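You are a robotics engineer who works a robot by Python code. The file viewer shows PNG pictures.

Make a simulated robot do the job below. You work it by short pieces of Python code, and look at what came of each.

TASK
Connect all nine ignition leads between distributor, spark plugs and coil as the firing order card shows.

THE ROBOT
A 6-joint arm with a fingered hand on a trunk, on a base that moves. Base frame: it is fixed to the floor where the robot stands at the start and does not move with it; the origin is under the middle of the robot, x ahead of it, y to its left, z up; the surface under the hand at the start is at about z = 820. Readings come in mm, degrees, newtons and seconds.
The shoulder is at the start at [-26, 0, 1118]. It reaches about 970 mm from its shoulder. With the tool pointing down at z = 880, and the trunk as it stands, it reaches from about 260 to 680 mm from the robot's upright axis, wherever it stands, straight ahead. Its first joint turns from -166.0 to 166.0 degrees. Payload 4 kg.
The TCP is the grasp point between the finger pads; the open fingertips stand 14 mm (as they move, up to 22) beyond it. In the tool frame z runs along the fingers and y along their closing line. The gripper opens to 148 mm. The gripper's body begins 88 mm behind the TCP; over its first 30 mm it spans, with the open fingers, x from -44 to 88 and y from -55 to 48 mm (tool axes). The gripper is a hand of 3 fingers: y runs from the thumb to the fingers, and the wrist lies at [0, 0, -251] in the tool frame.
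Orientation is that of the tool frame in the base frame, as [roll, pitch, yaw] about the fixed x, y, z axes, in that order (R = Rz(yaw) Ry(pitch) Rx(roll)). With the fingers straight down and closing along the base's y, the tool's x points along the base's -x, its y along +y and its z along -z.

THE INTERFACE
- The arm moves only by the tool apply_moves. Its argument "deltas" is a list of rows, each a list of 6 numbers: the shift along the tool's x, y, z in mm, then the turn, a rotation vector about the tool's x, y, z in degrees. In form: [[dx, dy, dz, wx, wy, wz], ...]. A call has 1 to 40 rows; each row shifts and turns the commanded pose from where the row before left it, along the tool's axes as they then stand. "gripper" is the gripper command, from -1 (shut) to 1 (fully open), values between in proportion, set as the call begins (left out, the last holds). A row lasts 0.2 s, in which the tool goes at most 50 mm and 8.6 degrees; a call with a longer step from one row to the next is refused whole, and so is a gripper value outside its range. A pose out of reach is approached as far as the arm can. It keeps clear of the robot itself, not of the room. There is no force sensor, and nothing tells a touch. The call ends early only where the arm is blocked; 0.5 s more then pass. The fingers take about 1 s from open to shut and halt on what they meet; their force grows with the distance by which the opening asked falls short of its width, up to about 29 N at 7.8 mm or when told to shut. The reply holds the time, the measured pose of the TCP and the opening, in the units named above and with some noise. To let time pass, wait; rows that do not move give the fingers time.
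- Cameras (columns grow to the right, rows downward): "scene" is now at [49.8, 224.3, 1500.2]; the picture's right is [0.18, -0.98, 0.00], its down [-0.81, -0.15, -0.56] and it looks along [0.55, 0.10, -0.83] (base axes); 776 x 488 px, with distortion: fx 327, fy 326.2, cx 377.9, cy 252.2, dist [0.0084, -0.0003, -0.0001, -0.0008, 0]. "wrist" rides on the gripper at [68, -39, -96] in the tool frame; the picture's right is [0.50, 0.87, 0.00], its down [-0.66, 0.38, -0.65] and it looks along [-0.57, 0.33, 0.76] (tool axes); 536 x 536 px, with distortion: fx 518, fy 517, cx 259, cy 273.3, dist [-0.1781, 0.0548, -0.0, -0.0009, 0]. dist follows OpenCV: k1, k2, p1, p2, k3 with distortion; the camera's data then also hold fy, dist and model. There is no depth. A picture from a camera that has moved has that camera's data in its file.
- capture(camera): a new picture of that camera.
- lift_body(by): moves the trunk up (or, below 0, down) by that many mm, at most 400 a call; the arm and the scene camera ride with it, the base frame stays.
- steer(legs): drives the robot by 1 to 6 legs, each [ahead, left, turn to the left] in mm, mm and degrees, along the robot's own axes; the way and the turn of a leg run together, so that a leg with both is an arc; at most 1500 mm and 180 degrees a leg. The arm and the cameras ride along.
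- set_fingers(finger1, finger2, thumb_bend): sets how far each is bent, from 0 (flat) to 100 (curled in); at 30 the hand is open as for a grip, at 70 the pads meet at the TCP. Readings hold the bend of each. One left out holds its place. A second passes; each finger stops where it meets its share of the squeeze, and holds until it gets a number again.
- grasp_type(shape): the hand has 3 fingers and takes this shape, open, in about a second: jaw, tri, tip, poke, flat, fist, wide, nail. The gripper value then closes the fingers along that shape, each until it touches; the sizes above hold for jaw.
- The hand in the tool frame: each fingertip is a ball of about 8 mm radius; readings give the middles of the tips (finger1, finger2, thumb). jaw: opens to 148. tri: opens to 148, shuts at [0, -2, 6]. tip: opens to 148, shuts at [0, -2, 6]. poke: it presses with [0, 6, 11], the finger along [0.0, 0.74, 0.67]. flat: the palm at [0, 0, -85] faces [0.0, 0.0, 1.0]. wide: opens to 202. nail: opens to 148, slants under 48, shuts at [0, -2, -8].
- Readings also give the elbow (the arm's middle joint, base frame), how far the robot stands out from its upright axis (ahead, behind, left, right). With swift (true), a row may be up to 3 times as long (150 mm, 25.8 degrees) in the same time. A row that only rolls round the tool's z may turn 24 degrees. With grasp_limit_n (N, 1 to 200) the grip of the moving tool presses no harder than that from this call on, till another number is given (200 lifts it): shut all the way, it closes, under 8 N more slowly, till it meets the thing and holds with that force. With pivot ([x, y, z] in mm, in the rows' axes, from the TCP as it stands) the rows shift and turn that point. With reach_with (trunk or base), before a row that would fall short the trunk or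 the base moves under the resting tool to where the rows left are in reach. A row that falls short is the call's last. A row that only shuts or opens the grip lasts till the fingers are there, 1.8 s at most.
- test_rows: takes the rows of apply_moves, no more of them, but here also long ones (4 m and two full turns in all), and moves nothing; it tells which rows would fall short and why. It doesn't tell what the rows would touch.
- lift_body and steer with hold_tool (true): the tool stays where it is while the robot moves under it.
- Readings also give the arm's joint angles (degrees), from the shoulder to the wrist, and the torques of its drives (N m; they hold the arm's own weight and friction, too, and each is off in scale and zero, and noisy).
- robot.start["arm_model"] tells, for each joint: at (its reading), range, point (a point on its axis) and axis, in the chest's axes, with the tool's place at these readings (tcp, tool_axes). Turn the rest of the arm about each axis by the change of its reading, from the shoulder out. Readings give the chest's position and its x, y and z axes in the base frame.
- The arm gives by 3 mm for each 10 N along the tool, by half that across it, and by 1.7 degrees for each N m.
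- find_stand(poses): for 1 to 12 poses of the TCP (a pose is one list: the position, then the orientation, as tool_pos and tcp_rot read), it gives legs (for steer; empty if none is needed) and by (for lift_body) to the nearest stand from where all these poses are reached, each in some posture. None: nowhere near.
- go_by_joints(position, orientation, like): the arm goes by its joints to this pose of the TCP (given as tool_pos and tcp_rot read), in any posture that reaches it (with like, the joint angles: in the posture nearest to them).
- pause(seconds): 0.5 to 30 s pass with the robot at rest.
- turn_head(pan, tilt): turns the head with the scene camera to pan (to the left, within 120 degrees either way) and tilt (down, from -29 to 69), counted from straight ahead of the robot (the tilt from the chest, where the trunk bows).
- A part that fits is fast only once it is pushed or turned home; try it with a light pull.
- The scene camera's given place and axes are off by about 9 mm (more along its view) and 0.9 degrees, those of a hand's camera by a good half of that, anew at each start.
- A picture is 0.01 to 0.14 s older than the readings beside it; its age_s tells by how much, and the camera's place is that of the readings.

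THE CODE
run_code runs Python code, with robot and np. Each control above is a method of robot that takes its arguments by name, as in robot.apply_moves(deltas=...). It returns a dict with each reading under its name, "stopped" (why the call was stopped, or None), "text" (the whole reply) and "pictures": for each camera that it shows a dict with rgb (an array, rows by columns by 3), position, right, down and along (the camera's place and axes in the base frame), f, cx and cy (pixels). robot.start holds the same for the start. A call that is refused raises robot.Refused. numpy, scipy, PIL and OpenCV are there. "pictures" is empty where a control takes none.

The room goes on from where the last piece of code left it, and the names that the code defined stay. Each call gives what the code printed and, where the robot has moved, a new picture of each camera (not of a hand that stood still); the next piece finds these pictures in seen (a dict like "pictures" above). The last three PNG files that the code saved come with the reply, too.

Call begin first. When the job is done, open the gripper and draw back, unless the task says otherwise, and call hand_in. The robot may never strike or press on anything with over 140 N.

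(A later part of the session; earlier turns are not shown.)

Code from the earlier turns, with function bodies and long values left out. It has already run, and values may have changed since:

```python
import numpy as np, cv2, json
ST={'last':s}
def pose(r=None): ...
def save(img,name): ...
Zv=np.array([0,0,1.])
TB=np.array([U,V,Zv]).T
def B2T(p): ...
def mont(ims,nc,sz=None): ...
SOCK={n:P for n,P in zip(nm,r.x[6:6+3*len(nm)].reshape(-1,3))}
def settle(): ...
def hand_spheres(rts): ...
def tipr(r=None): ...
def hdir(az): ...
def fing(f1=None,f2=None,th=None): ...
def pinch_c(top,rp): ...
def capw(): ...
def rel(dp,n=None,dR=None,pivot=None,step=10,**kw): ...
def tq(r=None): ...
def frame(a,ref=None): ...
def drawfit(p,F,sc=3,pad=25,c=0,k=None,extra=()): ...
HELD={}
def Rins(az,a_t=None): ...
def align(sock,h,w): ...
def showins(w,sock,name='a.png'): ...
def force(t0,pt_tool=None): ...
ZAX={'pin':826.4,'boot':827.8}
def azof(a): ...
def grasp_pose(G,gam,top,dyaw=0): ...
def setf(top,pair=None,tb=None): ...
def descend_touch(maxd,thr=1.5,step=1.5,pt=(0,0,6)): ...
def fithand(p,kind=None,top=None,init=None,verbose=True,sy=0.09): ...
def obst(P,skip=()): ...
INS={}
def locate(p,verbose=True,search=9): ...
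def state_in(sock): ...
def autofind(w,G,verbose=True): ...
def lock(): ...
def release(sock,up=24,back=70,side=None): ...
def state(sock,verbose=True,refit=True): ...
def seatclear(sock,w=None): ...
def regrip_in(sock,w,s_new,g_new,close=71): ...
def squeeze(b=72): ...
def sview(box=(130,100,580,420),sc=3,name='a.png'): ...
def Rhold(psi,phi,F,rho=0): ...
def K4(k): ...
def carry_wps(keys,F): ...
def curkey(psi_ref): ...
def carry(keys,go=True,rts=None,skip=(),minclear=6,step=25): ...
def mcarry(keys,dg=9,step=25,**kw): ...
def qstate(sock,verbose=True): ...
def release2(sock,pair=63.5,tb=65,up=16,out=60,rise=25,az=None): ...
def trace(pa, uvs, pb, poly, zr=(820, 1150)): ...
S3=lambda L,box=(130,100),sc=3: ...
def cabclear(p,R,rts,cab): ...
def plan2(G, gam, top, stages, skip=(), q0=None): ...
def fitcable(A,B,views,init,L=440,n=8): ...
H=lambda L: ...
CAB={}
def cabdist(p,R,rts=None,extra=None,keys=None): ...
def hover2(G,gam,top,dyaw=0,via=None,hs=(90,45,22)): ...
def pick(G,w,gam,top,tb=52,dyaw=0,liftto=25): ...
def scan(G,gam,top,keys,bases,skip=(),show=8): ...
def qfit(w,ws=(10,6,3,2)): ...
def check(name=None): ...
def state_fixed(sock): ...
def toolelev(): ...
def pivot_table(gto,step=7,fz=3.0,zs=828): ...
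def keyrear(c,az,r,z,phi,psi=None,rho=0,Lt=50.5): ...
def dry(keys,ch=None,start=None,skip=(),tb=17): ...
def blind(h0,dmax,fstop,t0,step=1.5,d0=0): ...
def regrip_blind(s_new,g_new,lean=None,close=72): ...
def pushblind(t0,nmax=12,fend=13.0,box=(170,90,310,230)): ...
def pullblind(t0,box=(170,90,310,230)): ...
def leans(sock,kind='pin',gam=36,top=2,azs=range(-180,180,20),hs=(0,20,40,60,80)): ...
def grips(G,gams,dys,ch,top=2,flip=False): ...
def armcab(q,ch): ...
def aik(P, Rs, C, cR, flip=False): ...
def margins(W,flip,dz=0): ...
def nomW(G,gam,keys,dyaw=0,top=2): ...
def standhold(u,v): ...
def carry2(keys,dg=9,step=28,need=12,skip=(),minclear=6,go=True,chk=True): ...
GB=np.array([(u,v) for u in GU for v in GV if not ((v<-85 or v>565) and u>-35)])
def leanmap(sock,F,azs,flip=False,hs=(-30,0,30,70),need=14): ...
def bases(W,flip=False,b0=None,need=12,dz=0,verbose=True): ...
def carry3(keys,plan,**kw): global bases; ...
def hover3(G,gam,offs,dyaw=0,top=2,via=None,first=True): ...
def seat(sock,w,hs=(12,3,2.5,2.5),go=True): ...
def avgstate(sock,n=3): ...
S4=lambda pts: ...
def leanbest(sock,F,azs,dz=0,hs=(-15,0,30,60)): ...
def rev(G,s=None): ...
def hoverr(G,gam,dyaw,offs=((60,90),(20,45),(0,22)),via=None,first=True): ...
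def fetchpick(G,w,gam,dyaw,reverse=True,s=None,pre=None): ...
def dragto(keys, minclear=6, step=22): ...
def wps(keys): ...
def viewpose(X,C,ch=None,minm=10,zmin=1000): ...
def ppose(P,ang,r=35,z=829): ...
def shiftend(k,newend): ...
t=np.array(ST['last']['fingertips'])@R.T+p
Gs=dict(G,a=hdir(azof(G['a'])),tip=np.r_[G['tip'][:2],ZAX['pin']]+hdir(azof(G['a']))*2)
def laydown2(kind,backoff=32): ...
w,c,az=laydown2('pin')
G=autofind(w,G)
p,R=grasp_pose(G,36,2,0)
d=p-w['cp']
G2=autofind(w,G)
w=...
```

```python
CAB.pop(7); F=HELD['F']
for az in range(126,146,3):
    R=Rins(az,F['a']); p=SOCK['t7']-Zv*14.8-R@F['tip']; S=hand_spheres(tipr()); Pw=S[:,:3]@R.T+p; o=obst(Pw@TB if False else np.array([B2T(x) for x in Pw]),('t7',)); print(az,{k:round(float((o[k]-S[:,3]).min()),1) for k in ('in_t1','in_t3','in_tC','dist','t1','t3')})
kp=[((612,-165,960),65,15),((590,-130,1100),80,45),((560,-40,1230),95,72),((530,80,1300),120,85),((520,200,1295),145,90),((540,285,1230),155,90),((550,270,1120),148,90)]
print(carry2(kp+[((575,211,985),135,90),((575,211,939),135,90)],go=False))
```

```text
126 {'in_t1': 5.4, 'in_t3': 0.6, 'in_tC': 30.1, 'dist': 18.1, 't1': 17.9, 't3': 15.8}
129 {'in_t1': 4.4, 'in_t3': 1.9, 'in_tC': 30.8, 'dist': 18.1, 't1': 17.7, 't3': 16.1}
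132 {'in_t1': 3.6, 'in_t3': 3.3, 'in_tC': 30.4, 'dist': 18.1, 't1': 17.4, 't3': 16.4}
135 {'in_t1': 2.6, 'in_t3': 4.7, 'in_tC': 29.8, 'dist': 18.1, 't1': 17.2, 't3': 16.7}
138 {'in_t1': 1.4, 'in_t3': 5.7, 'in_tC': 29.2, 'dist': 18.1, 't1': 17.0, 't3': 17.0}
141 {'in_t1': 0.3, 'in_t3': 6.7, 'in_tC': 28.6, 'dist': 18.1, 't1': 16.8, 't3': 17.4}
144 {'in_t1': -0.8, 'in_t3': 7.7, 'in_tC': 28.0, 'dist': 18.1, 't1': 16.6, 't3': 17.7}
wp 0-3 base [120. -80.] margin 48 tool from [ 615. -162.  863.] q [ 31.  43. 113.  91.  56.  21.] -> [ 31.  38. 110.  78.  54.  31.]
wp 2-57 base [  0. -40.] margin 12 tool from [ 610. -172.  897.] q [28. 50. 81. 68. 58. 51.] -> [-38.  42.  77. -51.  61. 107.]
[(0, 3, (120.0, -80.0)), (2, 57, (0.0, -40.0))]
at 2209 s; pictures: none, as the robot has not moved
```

```python
W,ends=wps(kp+[((575,211,985),132,90),((575,211,939),132,90)]); m,q=margins(W,False); print(ends)
for b in ((80,-80),(40,-40),(40,40),(0,40),(0,120)):
    j=int(np.argmin(np.linalg.norm(GB-b,axis=1))); print(b,m[j].round(0).astype(int)[::3])
standhold(40,0)
ok=carry3(kp[:5],[(0,99,(40.,0.))],dg=8); s3=sview((130,0,480,380),3)
```

```text
[7, 14, 22, 29, 35, 40, 46, 53, 56]
(80, -80) [ 49  49  53  52  46  38  31  22  17  14   8  -5 -12  -6  -1   7  20  40  47]
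(40, -40) [50 53 51 46 40 33 27 20 17 16 17  9  1  4  9 16 29 48 50]
(40, 40) [53 49 43 38 34 29 27 23 22 23 25 17  8  6  9 13 23 41 51]
(0, 40) [53 48 39 33 27 22 20 17 18 20 23 26 17 16 18 25 38 54 52]
(0, 120) [ 46  30   2  -7 -10  -7   6  17  22  26  30  34  26  23  24  28  37  47  45]
   base [39. -5.] tool moved [-1.3 -1.5  1.9] None
  gam 38.0 yaw 2.3 s 32.2 off 2.2 42 46 side [-1.8  3.  -1. ] r [13.2 15.1 12. ]
  gam 38.9 yaw 3.0 s 32.3 off 2.5 40 45 side [-1.8  3.  -1. ] r [13.2 15.1 12. ]
  gam 39.3 yaw 2.7 s 33.0 off 1.6 45 48 side [-0.7  3.  -1. ] r [15.  15.1 12. ]
  gam 38.8 yaw 2.3 s 31.8 off 1.0 38 49 side [-1.7  3.  -1. ] r [14.8 15.1 12. ]
Traceback (most recent call last):
  File "code261", line 5, in <module>
    ok=carry3(kp[:5],[(0,99,(40.,0.))],dg=8); s3=sview((130,0,480,380),3)
  File "code204", line 6, in carry3
    try: return carry2(keys,**kw)
                ~~~~~~^^^^^^^^^^^
  File "code188", line 26, in carry2
    move(buf,step=step,astep=7,extra=held_spheres(),minclear=minclear,skip=skip); buf=[]
    ~~~~^^^^^^^^^^^^^^^^^^^^^^^^^^^^^^^^^^^^^^^^^^^^^^^^^^^^^^^^^^^^^^^^^^^^^^^^
  File "code19", line 68, in move
    if not c['ok'] or c['clear'][0]<minclear: raise Unsafe(str(c))
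                                              ^^^^^^^^^^^^^^^^^^^^
Unsafe: {'ok': True, 'qm': 20.3, 'clear': (0.7, 'head', -1), 'q': array([-43.36,   8.55,  71.65, -42.6 ,  85.65,  74.15]), 'dq': np.float64(1.4)}
at 2225 s; pictures: scene, wrist
```

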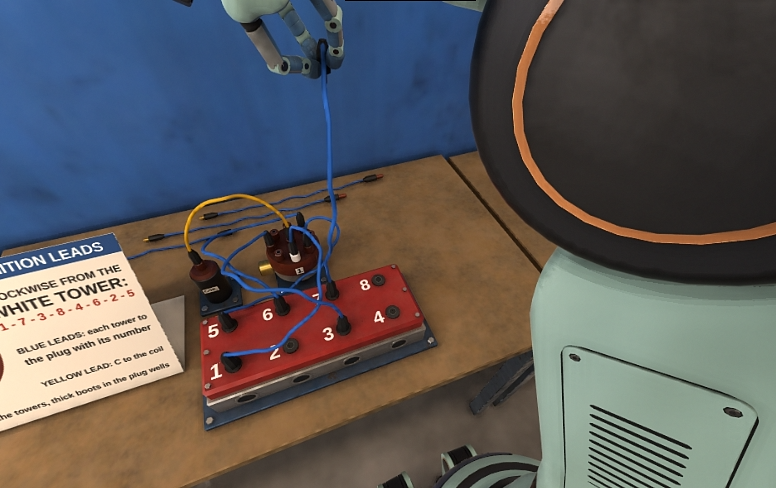

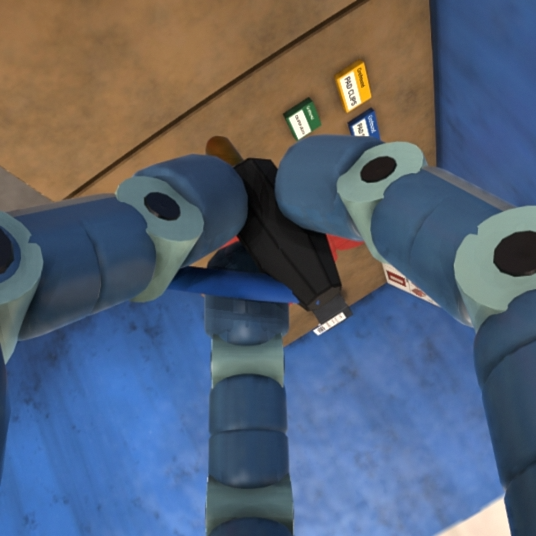

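```python
standhold(20,140); F,im=check(); HELD['F']=F
ok=carry3(kp[4:],[(0,99,(20.,140.))],dg=8); s3=sview((200,60,550,400),3.2)
```

```text
base [ 22. 145.] tool moved [ 0.7 -1.1  0.9] None
  gam 38.6 yaw 2.2 s 31.7 off 0.8 38 49 side [-1.7  3.  -1. ] r [14.8 15.1 12. ]
  gam 38.9 yaw 3.7 s 32.4 off 1.7 35 50 side [-1.7  3.  -1. ] r [14.8 15.1 12. ]
STOP at ((520, 200, 1295), 145, 90)
at 2230 s; pictures: scene, wrist, b.png, a.png
```

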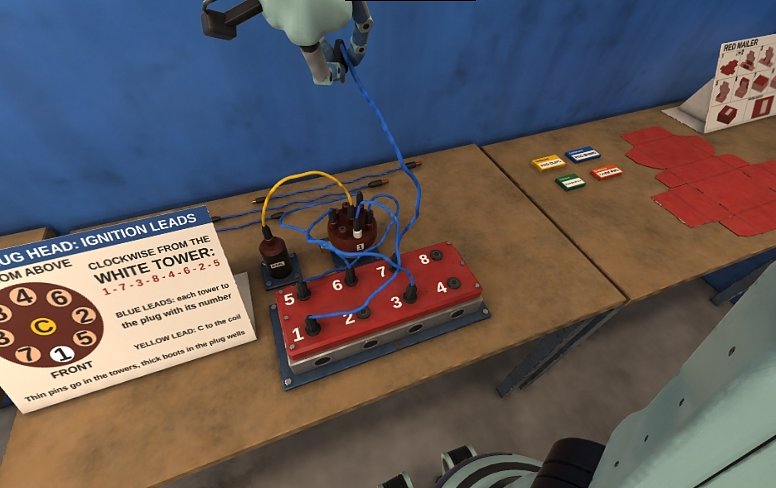

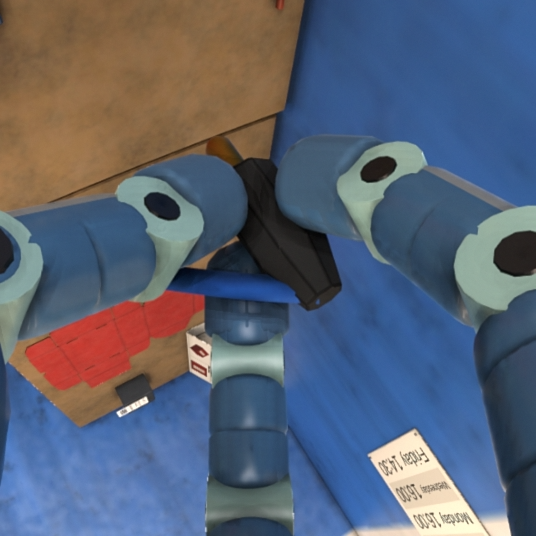

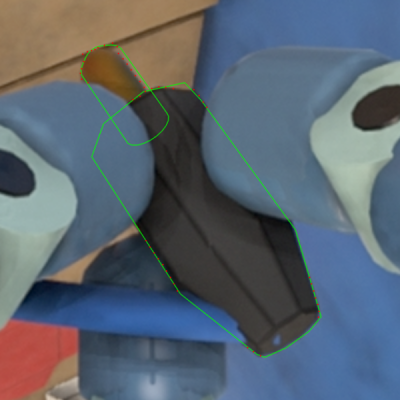

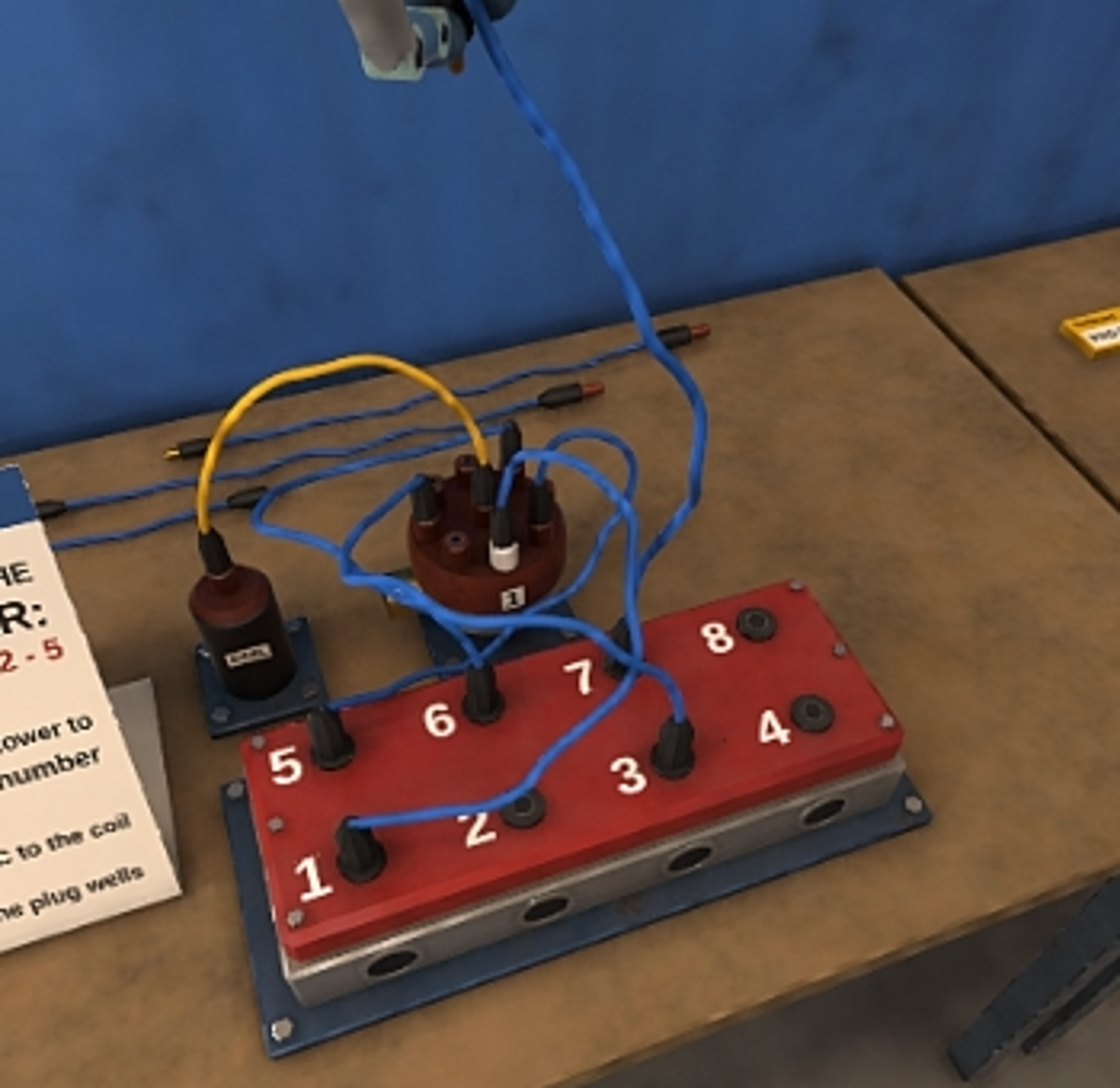

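```python
F=fithand(capw()); print(F['inl'],F['n']); 
if F['inl']>0.8*F['n']: HELD['F']=F
kq=[((520,300,1265),160,90),((520,395,1180),165,90),((525,400,1110),165,90)]
dry(kq); ok=carry2(kq,dg=8,chk=False); F,im=check('b.png'); s3=sview((150,60,500,400),3.2)
```

```text
in hand: tip [  1.65 -13.46  35.19] gam 38.7 yaw 3.6 s 32.4 off [0.08 1.7 ] n 51 39 rms 0.83
39 51
[ 520  300 1265] (160, 90) True 43.6 (18.3, 'head', -1) 1.0 [-34.  -1.  88. -39.  65.  60.] {}
[ 520  395 1180] (165, 90) True 50.7 (7.8, 'head', -1) 1.1 [-42.   8.  93. -45.  58.  72.] {}
[ 525  400 1110] (165, 90) True 47.9 (8.7, 'head', -1) 1.2 [-42.  11.  99. -50.  51.  80.] {}
wp 0-3 base [ 40. 160.] margin 23 tool from [ 511.  209. 1330.] q [-24.  -6.  88. -38.  71.  61.] -> [-28.  -5.  90. -38.  68.  61.]
wp 2-16 base [  0. 200.] margin 20 tool from [ 510.  246. 1318.] q [-20.  -2.  86. -34.  64.  53.] -> [-34.   9. 102. -49.  45.  75.]
   base [  1. 202.] tool moved [-0.3 -0.7 -0.4] None
  gam 38.2 yaw 2.1 s 32.5 off 1.7 51 53 side [-1.7  3.  -1. ] r [14.8 15.1 12. ]
at 2238 s; pictures: scene, wrist, b.png, a.png
```

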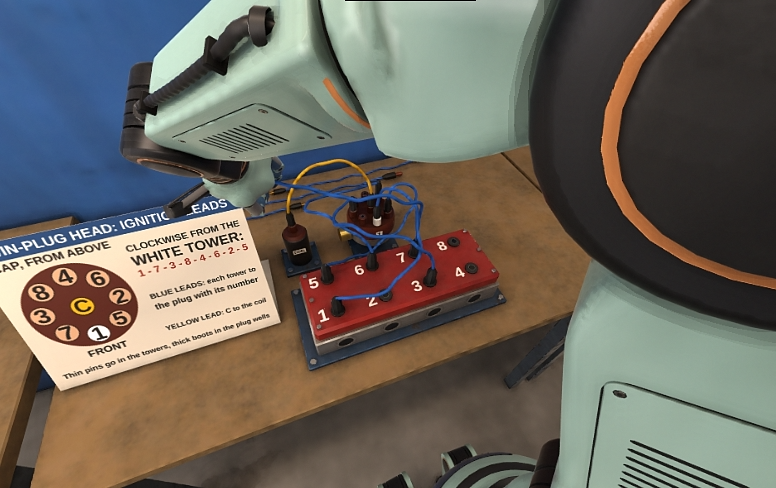

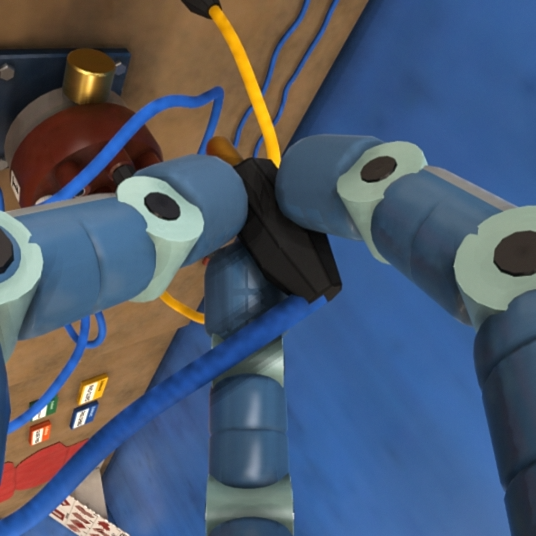

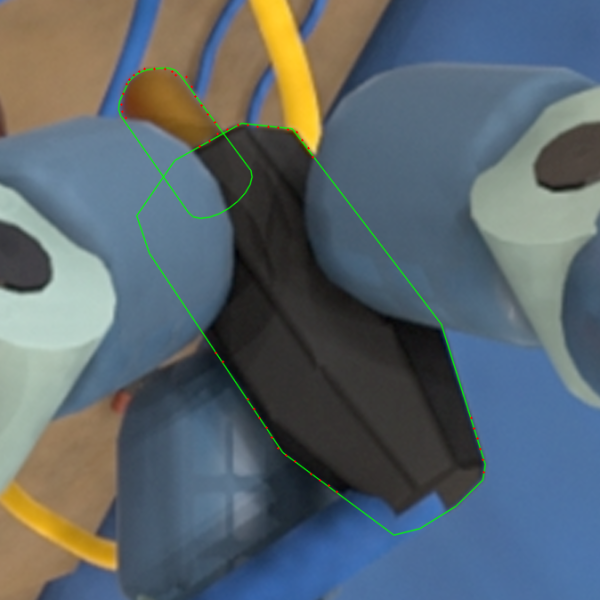

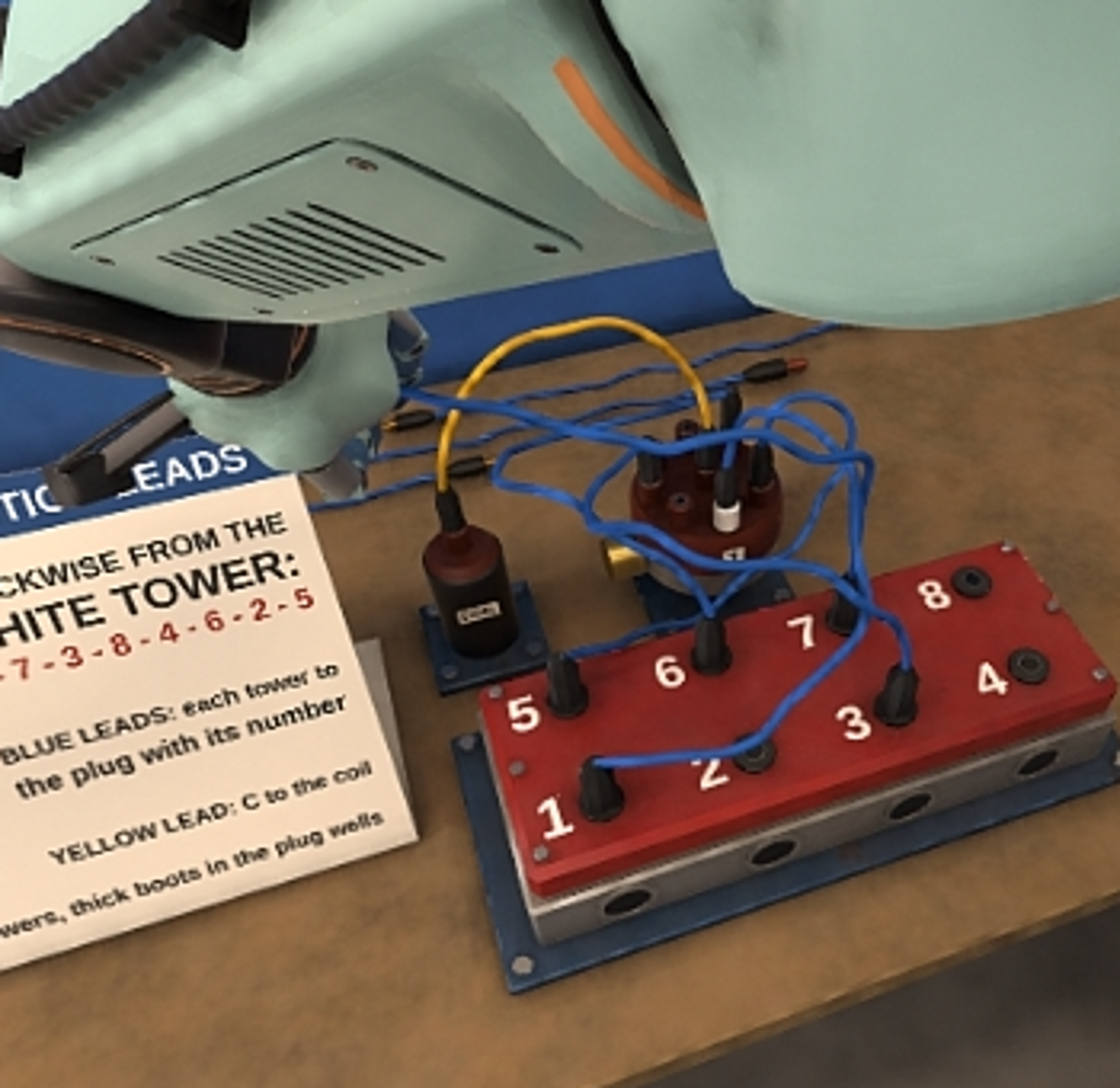

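```python
HELD['F']=F
kq=[((535,340,1090),155,90),((553,270,1060),143,90),((568,222,1020),134,90)]
dry(kq); ok=carry2(kq,dg=8); s3=sview((150,60,500,400),3.2)
```

```text
[ 535  340 1090] (155, 90) True 43.4 (29.6, 'head', -1) 2.0 [-29.  10. 104. -50.  46.  81.] {}
[ 553  270 1060] (143, 90) True 43.4 (38.3, 'head', -1) 1.0 [-22.  13. 103. -52.  47.  89.] {}
[ 568  222 1020] (134, 90) True 44.5 (41.7, 'in_t3', 43) 1.3 [-17.  19. 101. -54.  47.  96.] {'y': (2, 4), 3: (11, 20)}
wp 0-11 base [  0. 200.] margin 21 tool from [ 516.  403. 1146.] q [-34.   9. 102. -49.  45.  75.] -> [-17.  19. 100. -53.  47.  96.]
  gam 38.6 yaw 2.6 s 32.7 off 2.0 54 58 side [-1.7  3.  -1. ] r [14.8 15.1 12. ]
  gam 43.8 yaw 5.7 s 32.5 off 2.1 47 59 side [-1.7  3.  -1. ] r [14.8 15.1 12. ]
  gam 38.6 yaw 2.4 s 32.5 off 1.7 46 50 side [-1.7  3.  -1. ] r [14.8 15.1 12. ]
at 2243 s; pictures: scene, wrist, b.png, a.png
```

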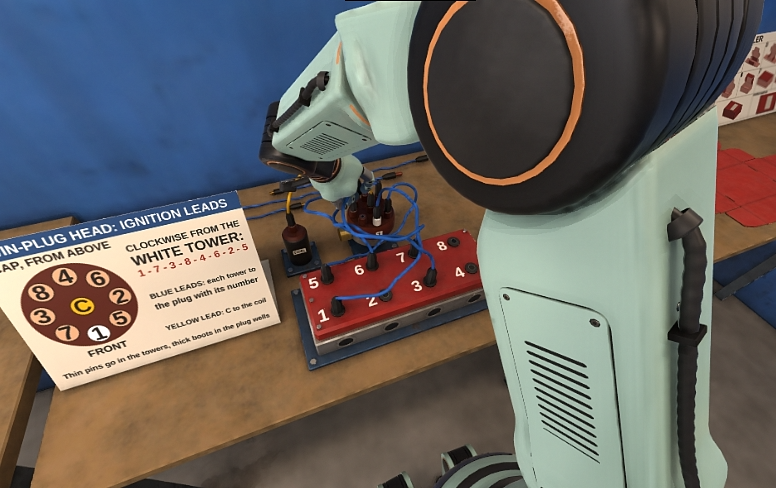

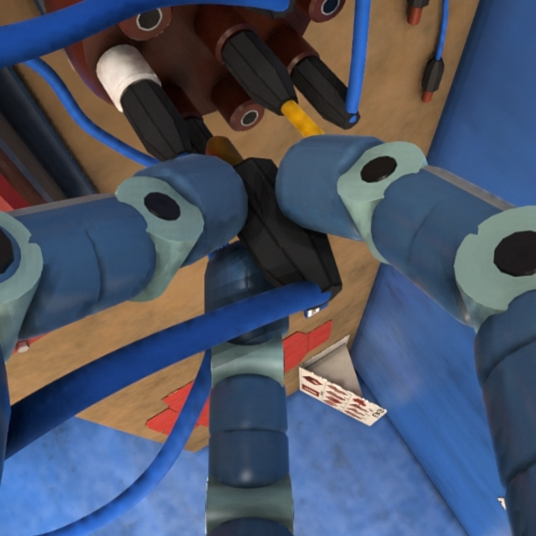

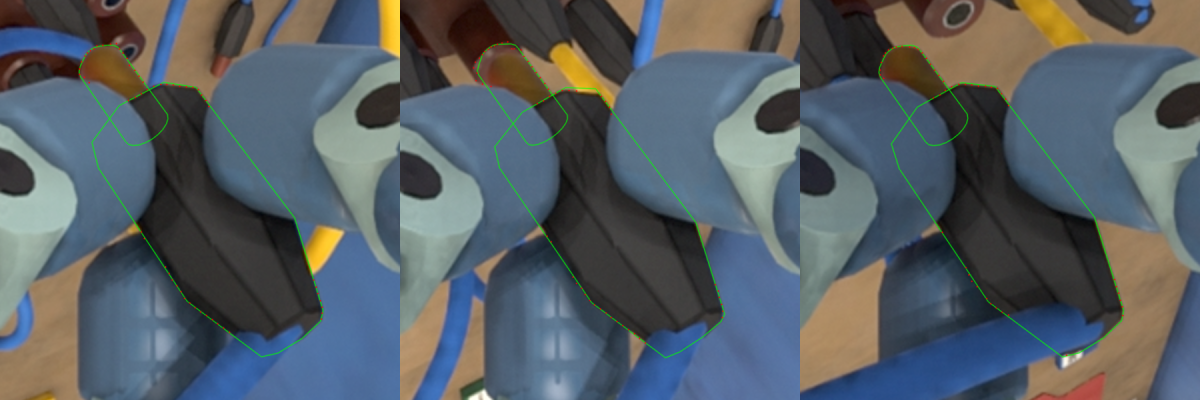

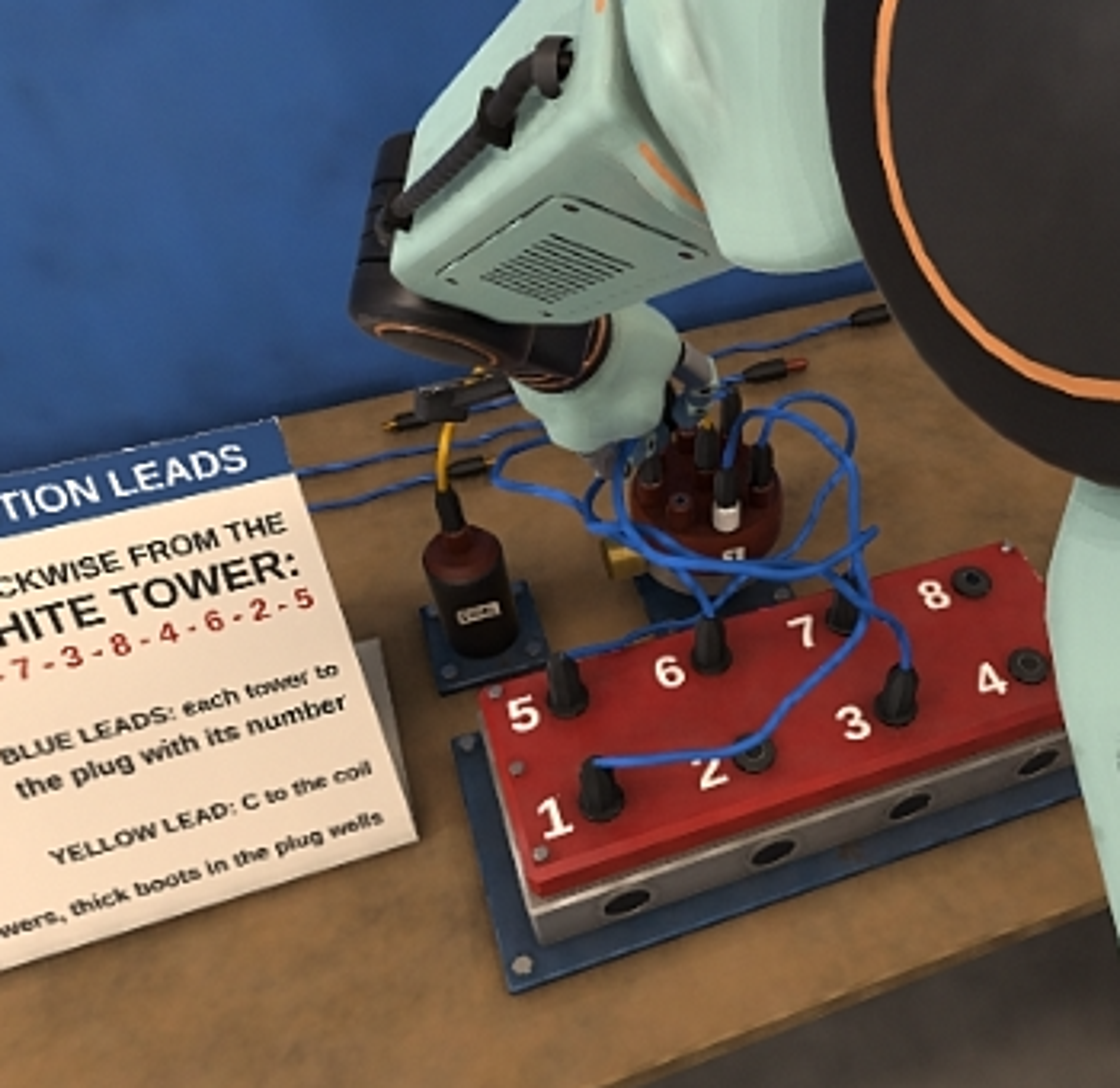

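```python
ok=carry2([((574,213,998),132,90)],dg=8,chk=False); w=qstate('t7'); ims=[w['rgb']]
for h in (28,16):
    if HELD['F']['inl']>0.7*HELD['F']['n'] and HELD['F']['n']>=30 and w['nr']>0:
        align('t7',h,w); Fold=HELD['F']; w=qstate('t7'); ims.append(w['rgb'])
save(mont(ims,len(ims),(500,500)),'a.png'); print(azof(-pose()[1][:,2]))
```

```text
wp 0-3 base [  0. 200.] margin 40 tool from [ 560.  231. 1056.] q [-17.  19. 100. -53.  47.  96.] -> [-16.  22. 100. -55.  46.  99.]
g 38.2 yaw 2.3 s 32.3 off 1.5 48 51 e [-2.18  1.06 45.13] tilt [ 0.28 -0.62] rings 2 cpu 1.0 0.1
g 37.8 yaw 1.8 s 32.5 off 1.5 43 49 e [-1.    0.45 28.08] tilt [-0.   -0.73] rings 3 cpu 1.1 0.1
g 37.1 yaw 1.3 s 32.4 off 1.2 28 33 e [ 0.69 -0.64 16.17] tilt [-0.06 -0.51] rings 4 cpu 1.0 0.1
132.90091238060108
at 2247 s; pictures: scene, wrist, a.png
```

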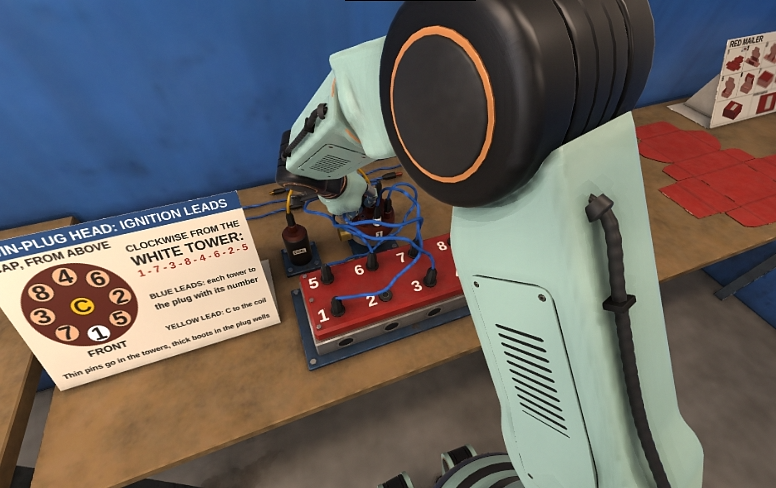

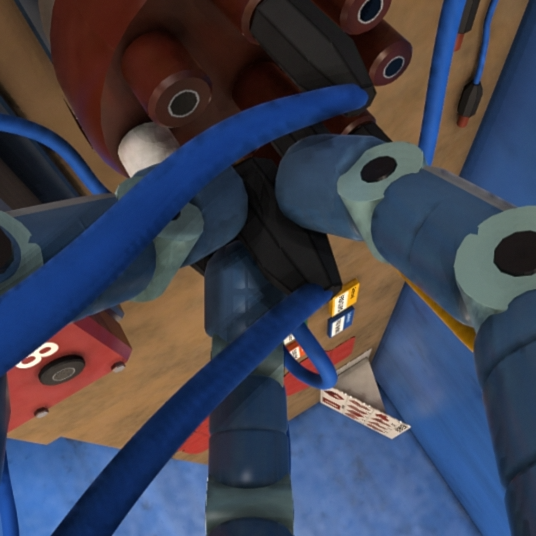

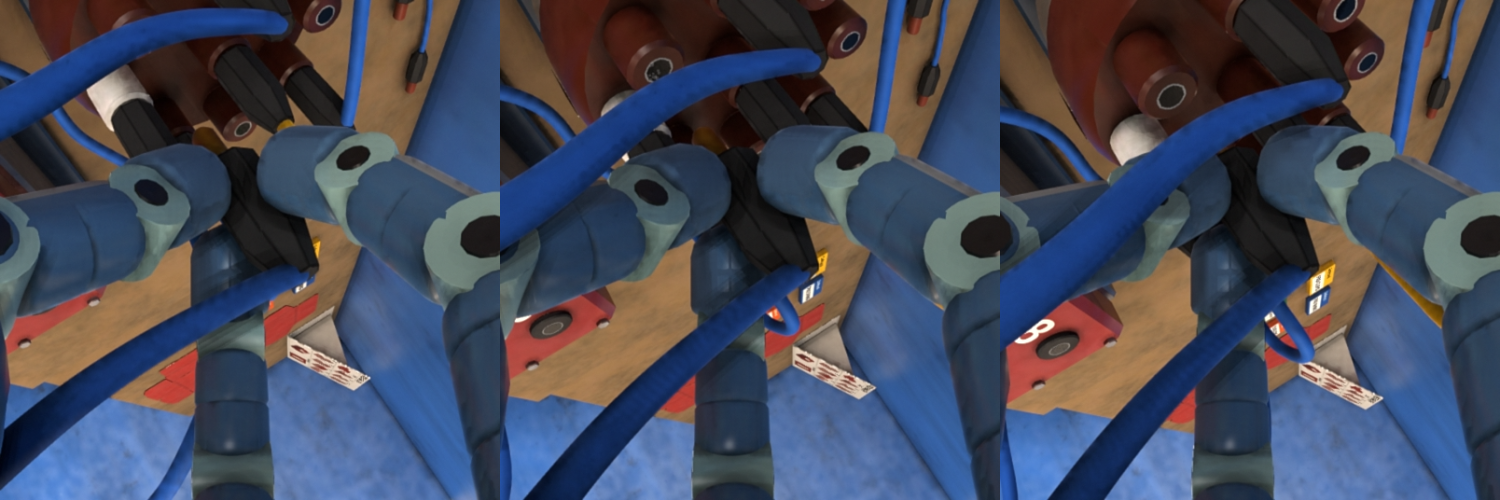

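```python
HELD['F']=Fold; t00=tq()
w=state_fixed('t7'); align('t7',4,w); w=state_fixed('t7'); print(force(t00)); w=qstate('t7'); save(showins(w,'t7',None),'a.png')
```

```text
locate ['t4', 't7', 't8', 'w8'] shift [-0.68 -1.12  0.75] res 0.23
e [ 0.71 -0.52 16.04] tilt [-0.14  0.35] rings 4
locate ['t4', 't7', 't8'] shift [-0.14 -0.97 -0.18] res 0.15
e [-0.81  0.17  4.31] tilt [-0.05  0.48] rings 3
[ 0.16 -0.04 -0.03]
g 38.1 yaw 1.7 s 32.4 off 1.4 43 46 e [-1.09  0.31  4.36] tilt [-0.43  0.6 ] rings 3 cpu 0.9 0.1
at 2248 s; pictures: scene, wrist, a.png
```

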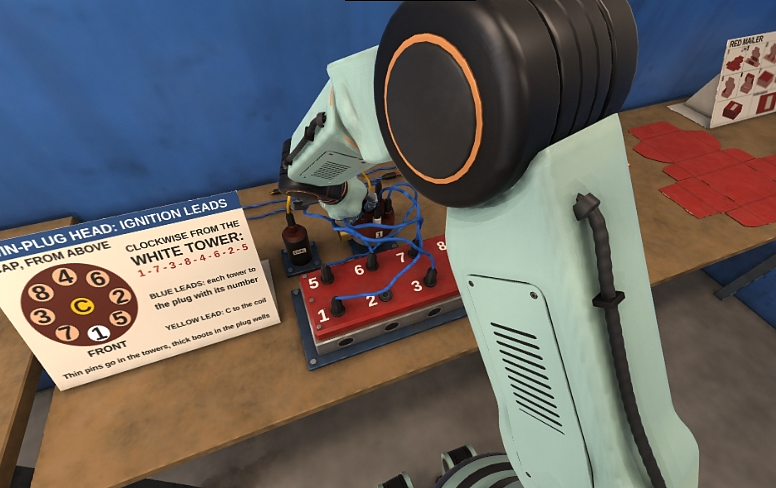

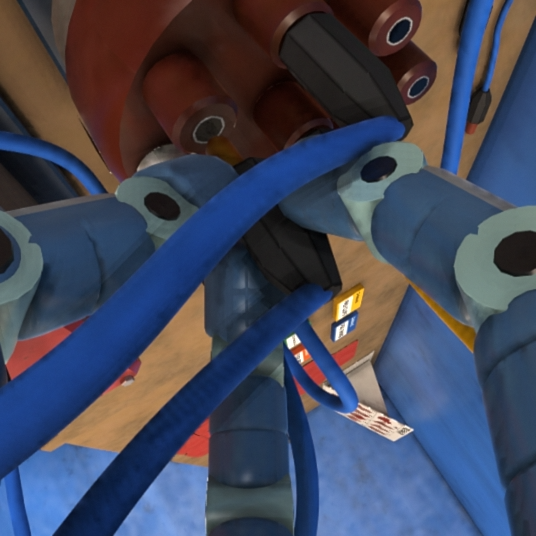

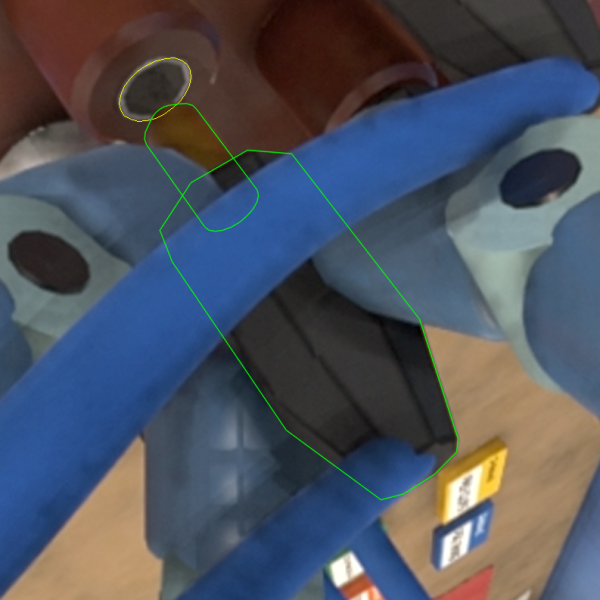

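```python
rel(-w['e']*[0.7,0.7,0]+[0,0,-1.5]); settle(); w=state_fixed('t7')
```

```text
locate ['t4', 't7', 't8'] shift [ 0.13 -0.39  0.34] res 0.31
e [-0.07  0.04  3.44] tilt [-0.6   0.48] rings 3
at 2249 s; pictures: scene, wrist
```

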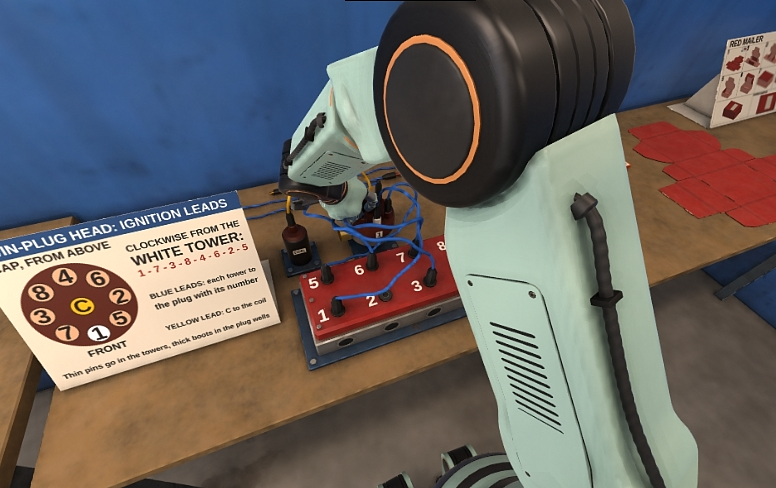

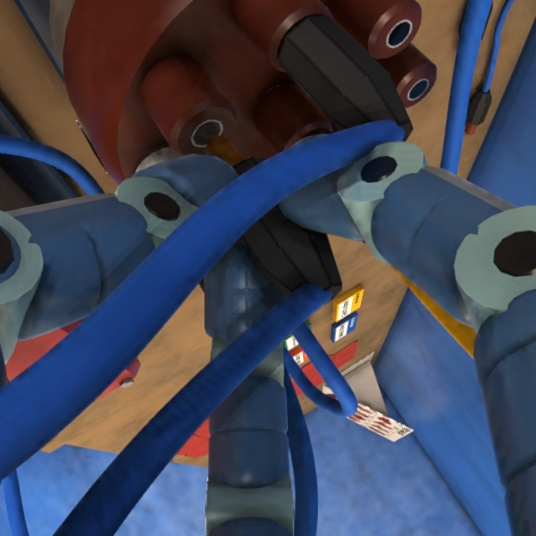

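```python
INS['t0']=tq(); d,dep,Fo=blind(3.4,9,7.5,INS['t0'])
if dep>5: print(pushblind(INS['t0'],nmax=9))
```

```text
1.5/-1.9:-0.4N(0.4,-0.3) 3.0/-0.4:-0.2N(0.3,-0.2) 4.5/1.1:0.0N(0.2,-0.2) 6.0/2.6:-0.0N(0.3,-0.2) 7.5/3.7:0.8N(0.2,-0.3) 9.0/4.5:2.5N(0.1,-0.2) 10.5/5.5:3.5N(0.1,-0.3) 12.0/6.1:5.4N(-0.2,-0.2) 13.5/8.5:3.6N(0.1,0.0) 15.0/9.5:4.6N(0.6,0.3)
6.2 8.2 9.8 11.0 11.8 12.5 12.6 12.9 13.3 [ 0.26  1.05 13.29]
bend [64.0, 65.0, 67.0] r [17.38 15.78 12.  ] z [9.3 9.6 5.5] side [ 2.9   1.26 -1.  ] gap 11.3
False
at 2269 s; pictures: scene, wrist, b.png
```

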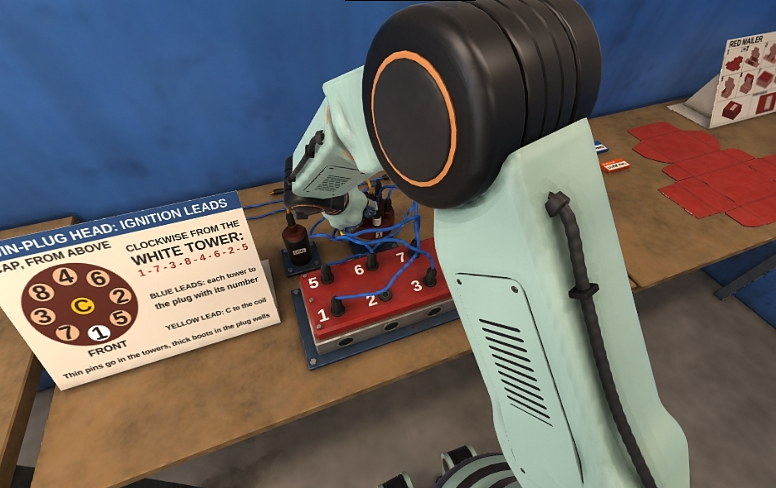

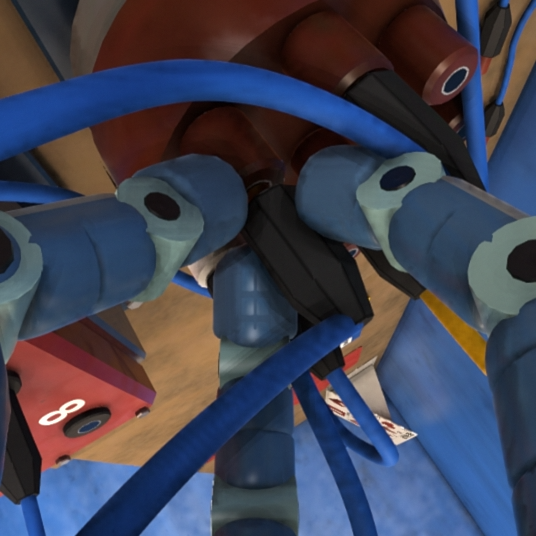

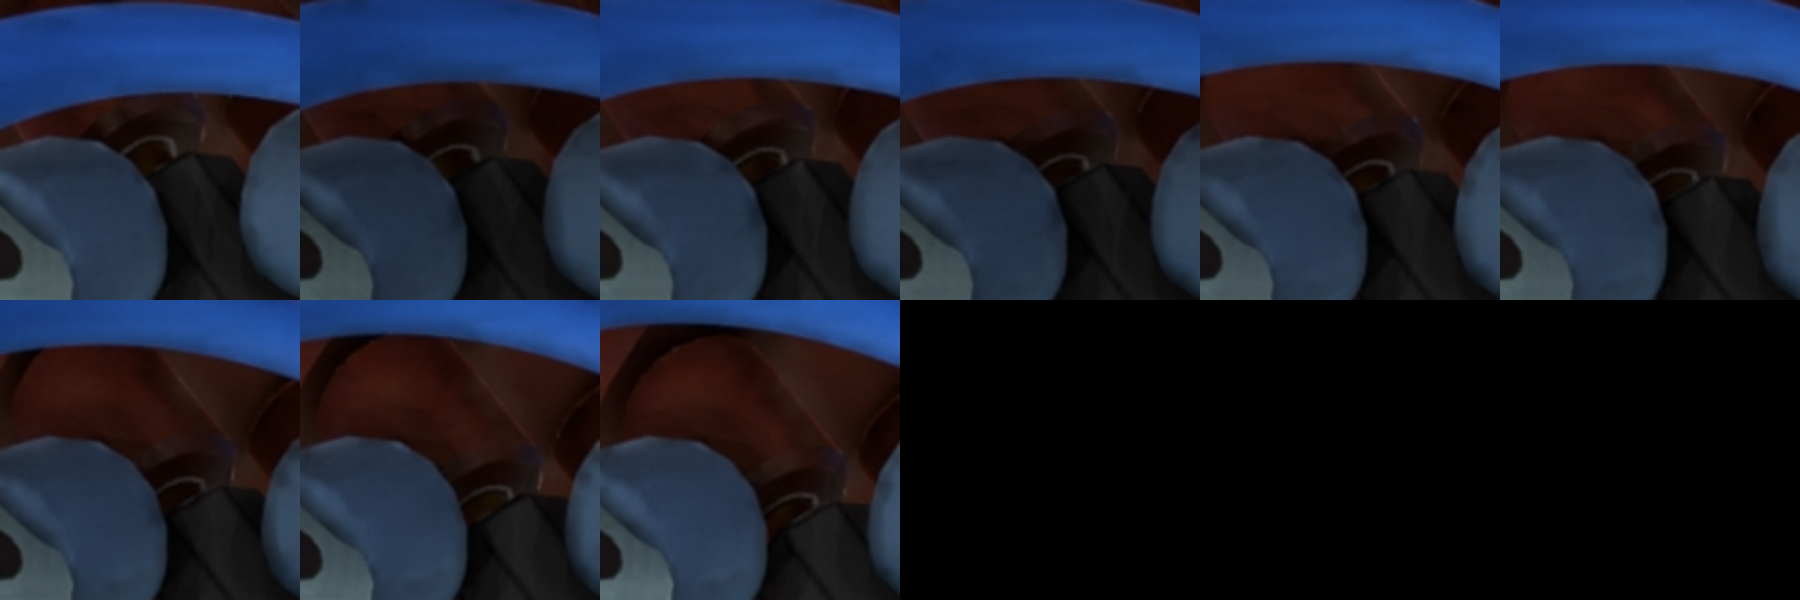

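```python
t0=INS['t0']
for k in range(5):
    Fo=force(t0)
    if Fo[2]<1: break
    rel([0,0,float(np.clip(Fo[2]/2.8,0.8,3))]); settle()
print(force(t0)); INS['F0']=HELD['F']; w=locate(capw(),True); F=HELD['F']; tipw=SOCK['t7']-Zv*10.3; HELD['F']=dict(F,tip=w['cR'].T@(tipw-w['cp']))
w=state_in('t7'); w=state_in('t7'); print(B2T(w['e']),HELD['F']['g'],HELD['F']['s'],HELD['F']['inl'],HELD['F']['n']); save(showins(w,'t7',None),'a.png')
```

```text
[ 1.05 -0.08  0.98]
locate ['t8', 'w8'] shift [-1.22 -0.09 -0.  ] res 0.07
[  0.43  -0.71 -10.49] 37.881392698342765 26.766911410767527 36 41
at 2273 s; pictures: scene, wrist, a.png
```

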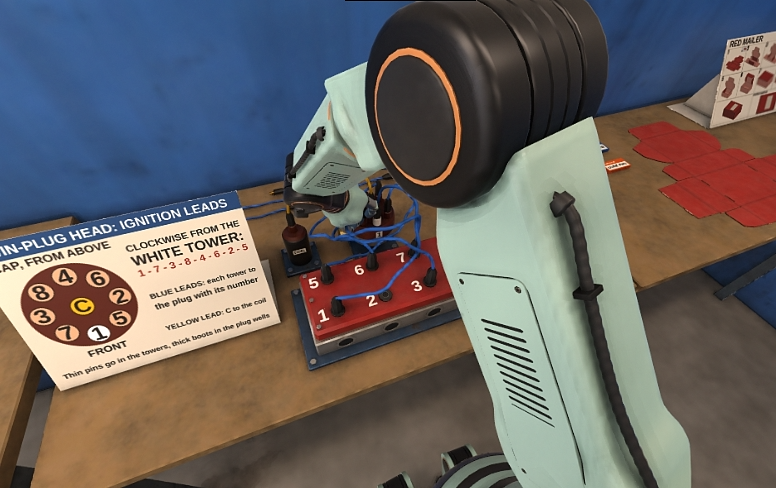

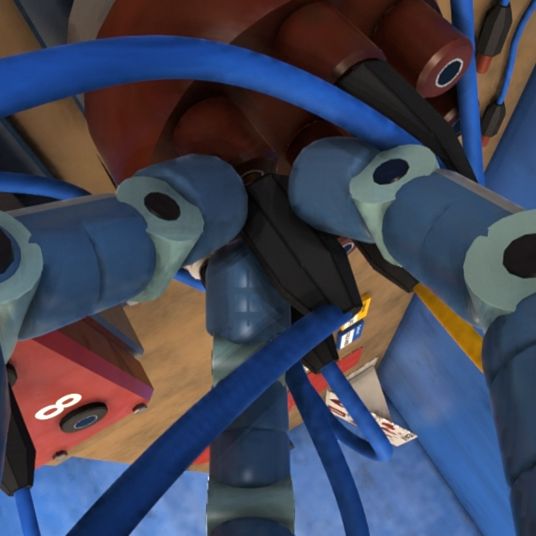

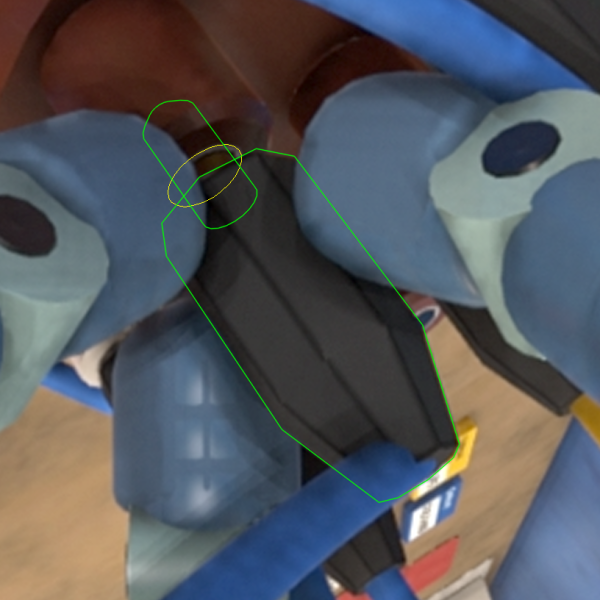

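```python
fing(None,None,64); settle(); w=regrip_in('t7',w,38,35,close=72); save(showins(w,'t7',None),'a.png')
print(pushblind(INS['t0'],nmax=11)); w=state_in('t7'); print(B2T(w['e']),HELD['F']['s'],HELD['F']['inl'],HELD['F']['n'])
```

```text
shift [1.26 1.   8.13] (-1.4, 'in_t3', 1)
bend [66.0, 65.0, 64.0] r [13.83 14.52 17.8 ] z [8.1 6.9 5.1] side [-1.64  2.84 -0.2 ] gap 12.0
e [  0.56  -1.32 -11.25] g 35.5 s 37.1 30 30 F [ 0.74 -1.48  4.63]
6.3 8.9 11.0 12.8 10.3 CLICK 10.8 14.1 [ 0.58 -1.24 14.11]
bend [66.0, 65.0, 64.0] r [15.24 15.65 17.8 ] z [7.9 8.5 5.1] side [ 0.2   0.49 -0.2 ] gap 13.3
True
[  0.18  -0.82 -15.05] 35.877035108875994 29 32
at 2287 s; pictures: scene, wrist, a.png, b.png
```

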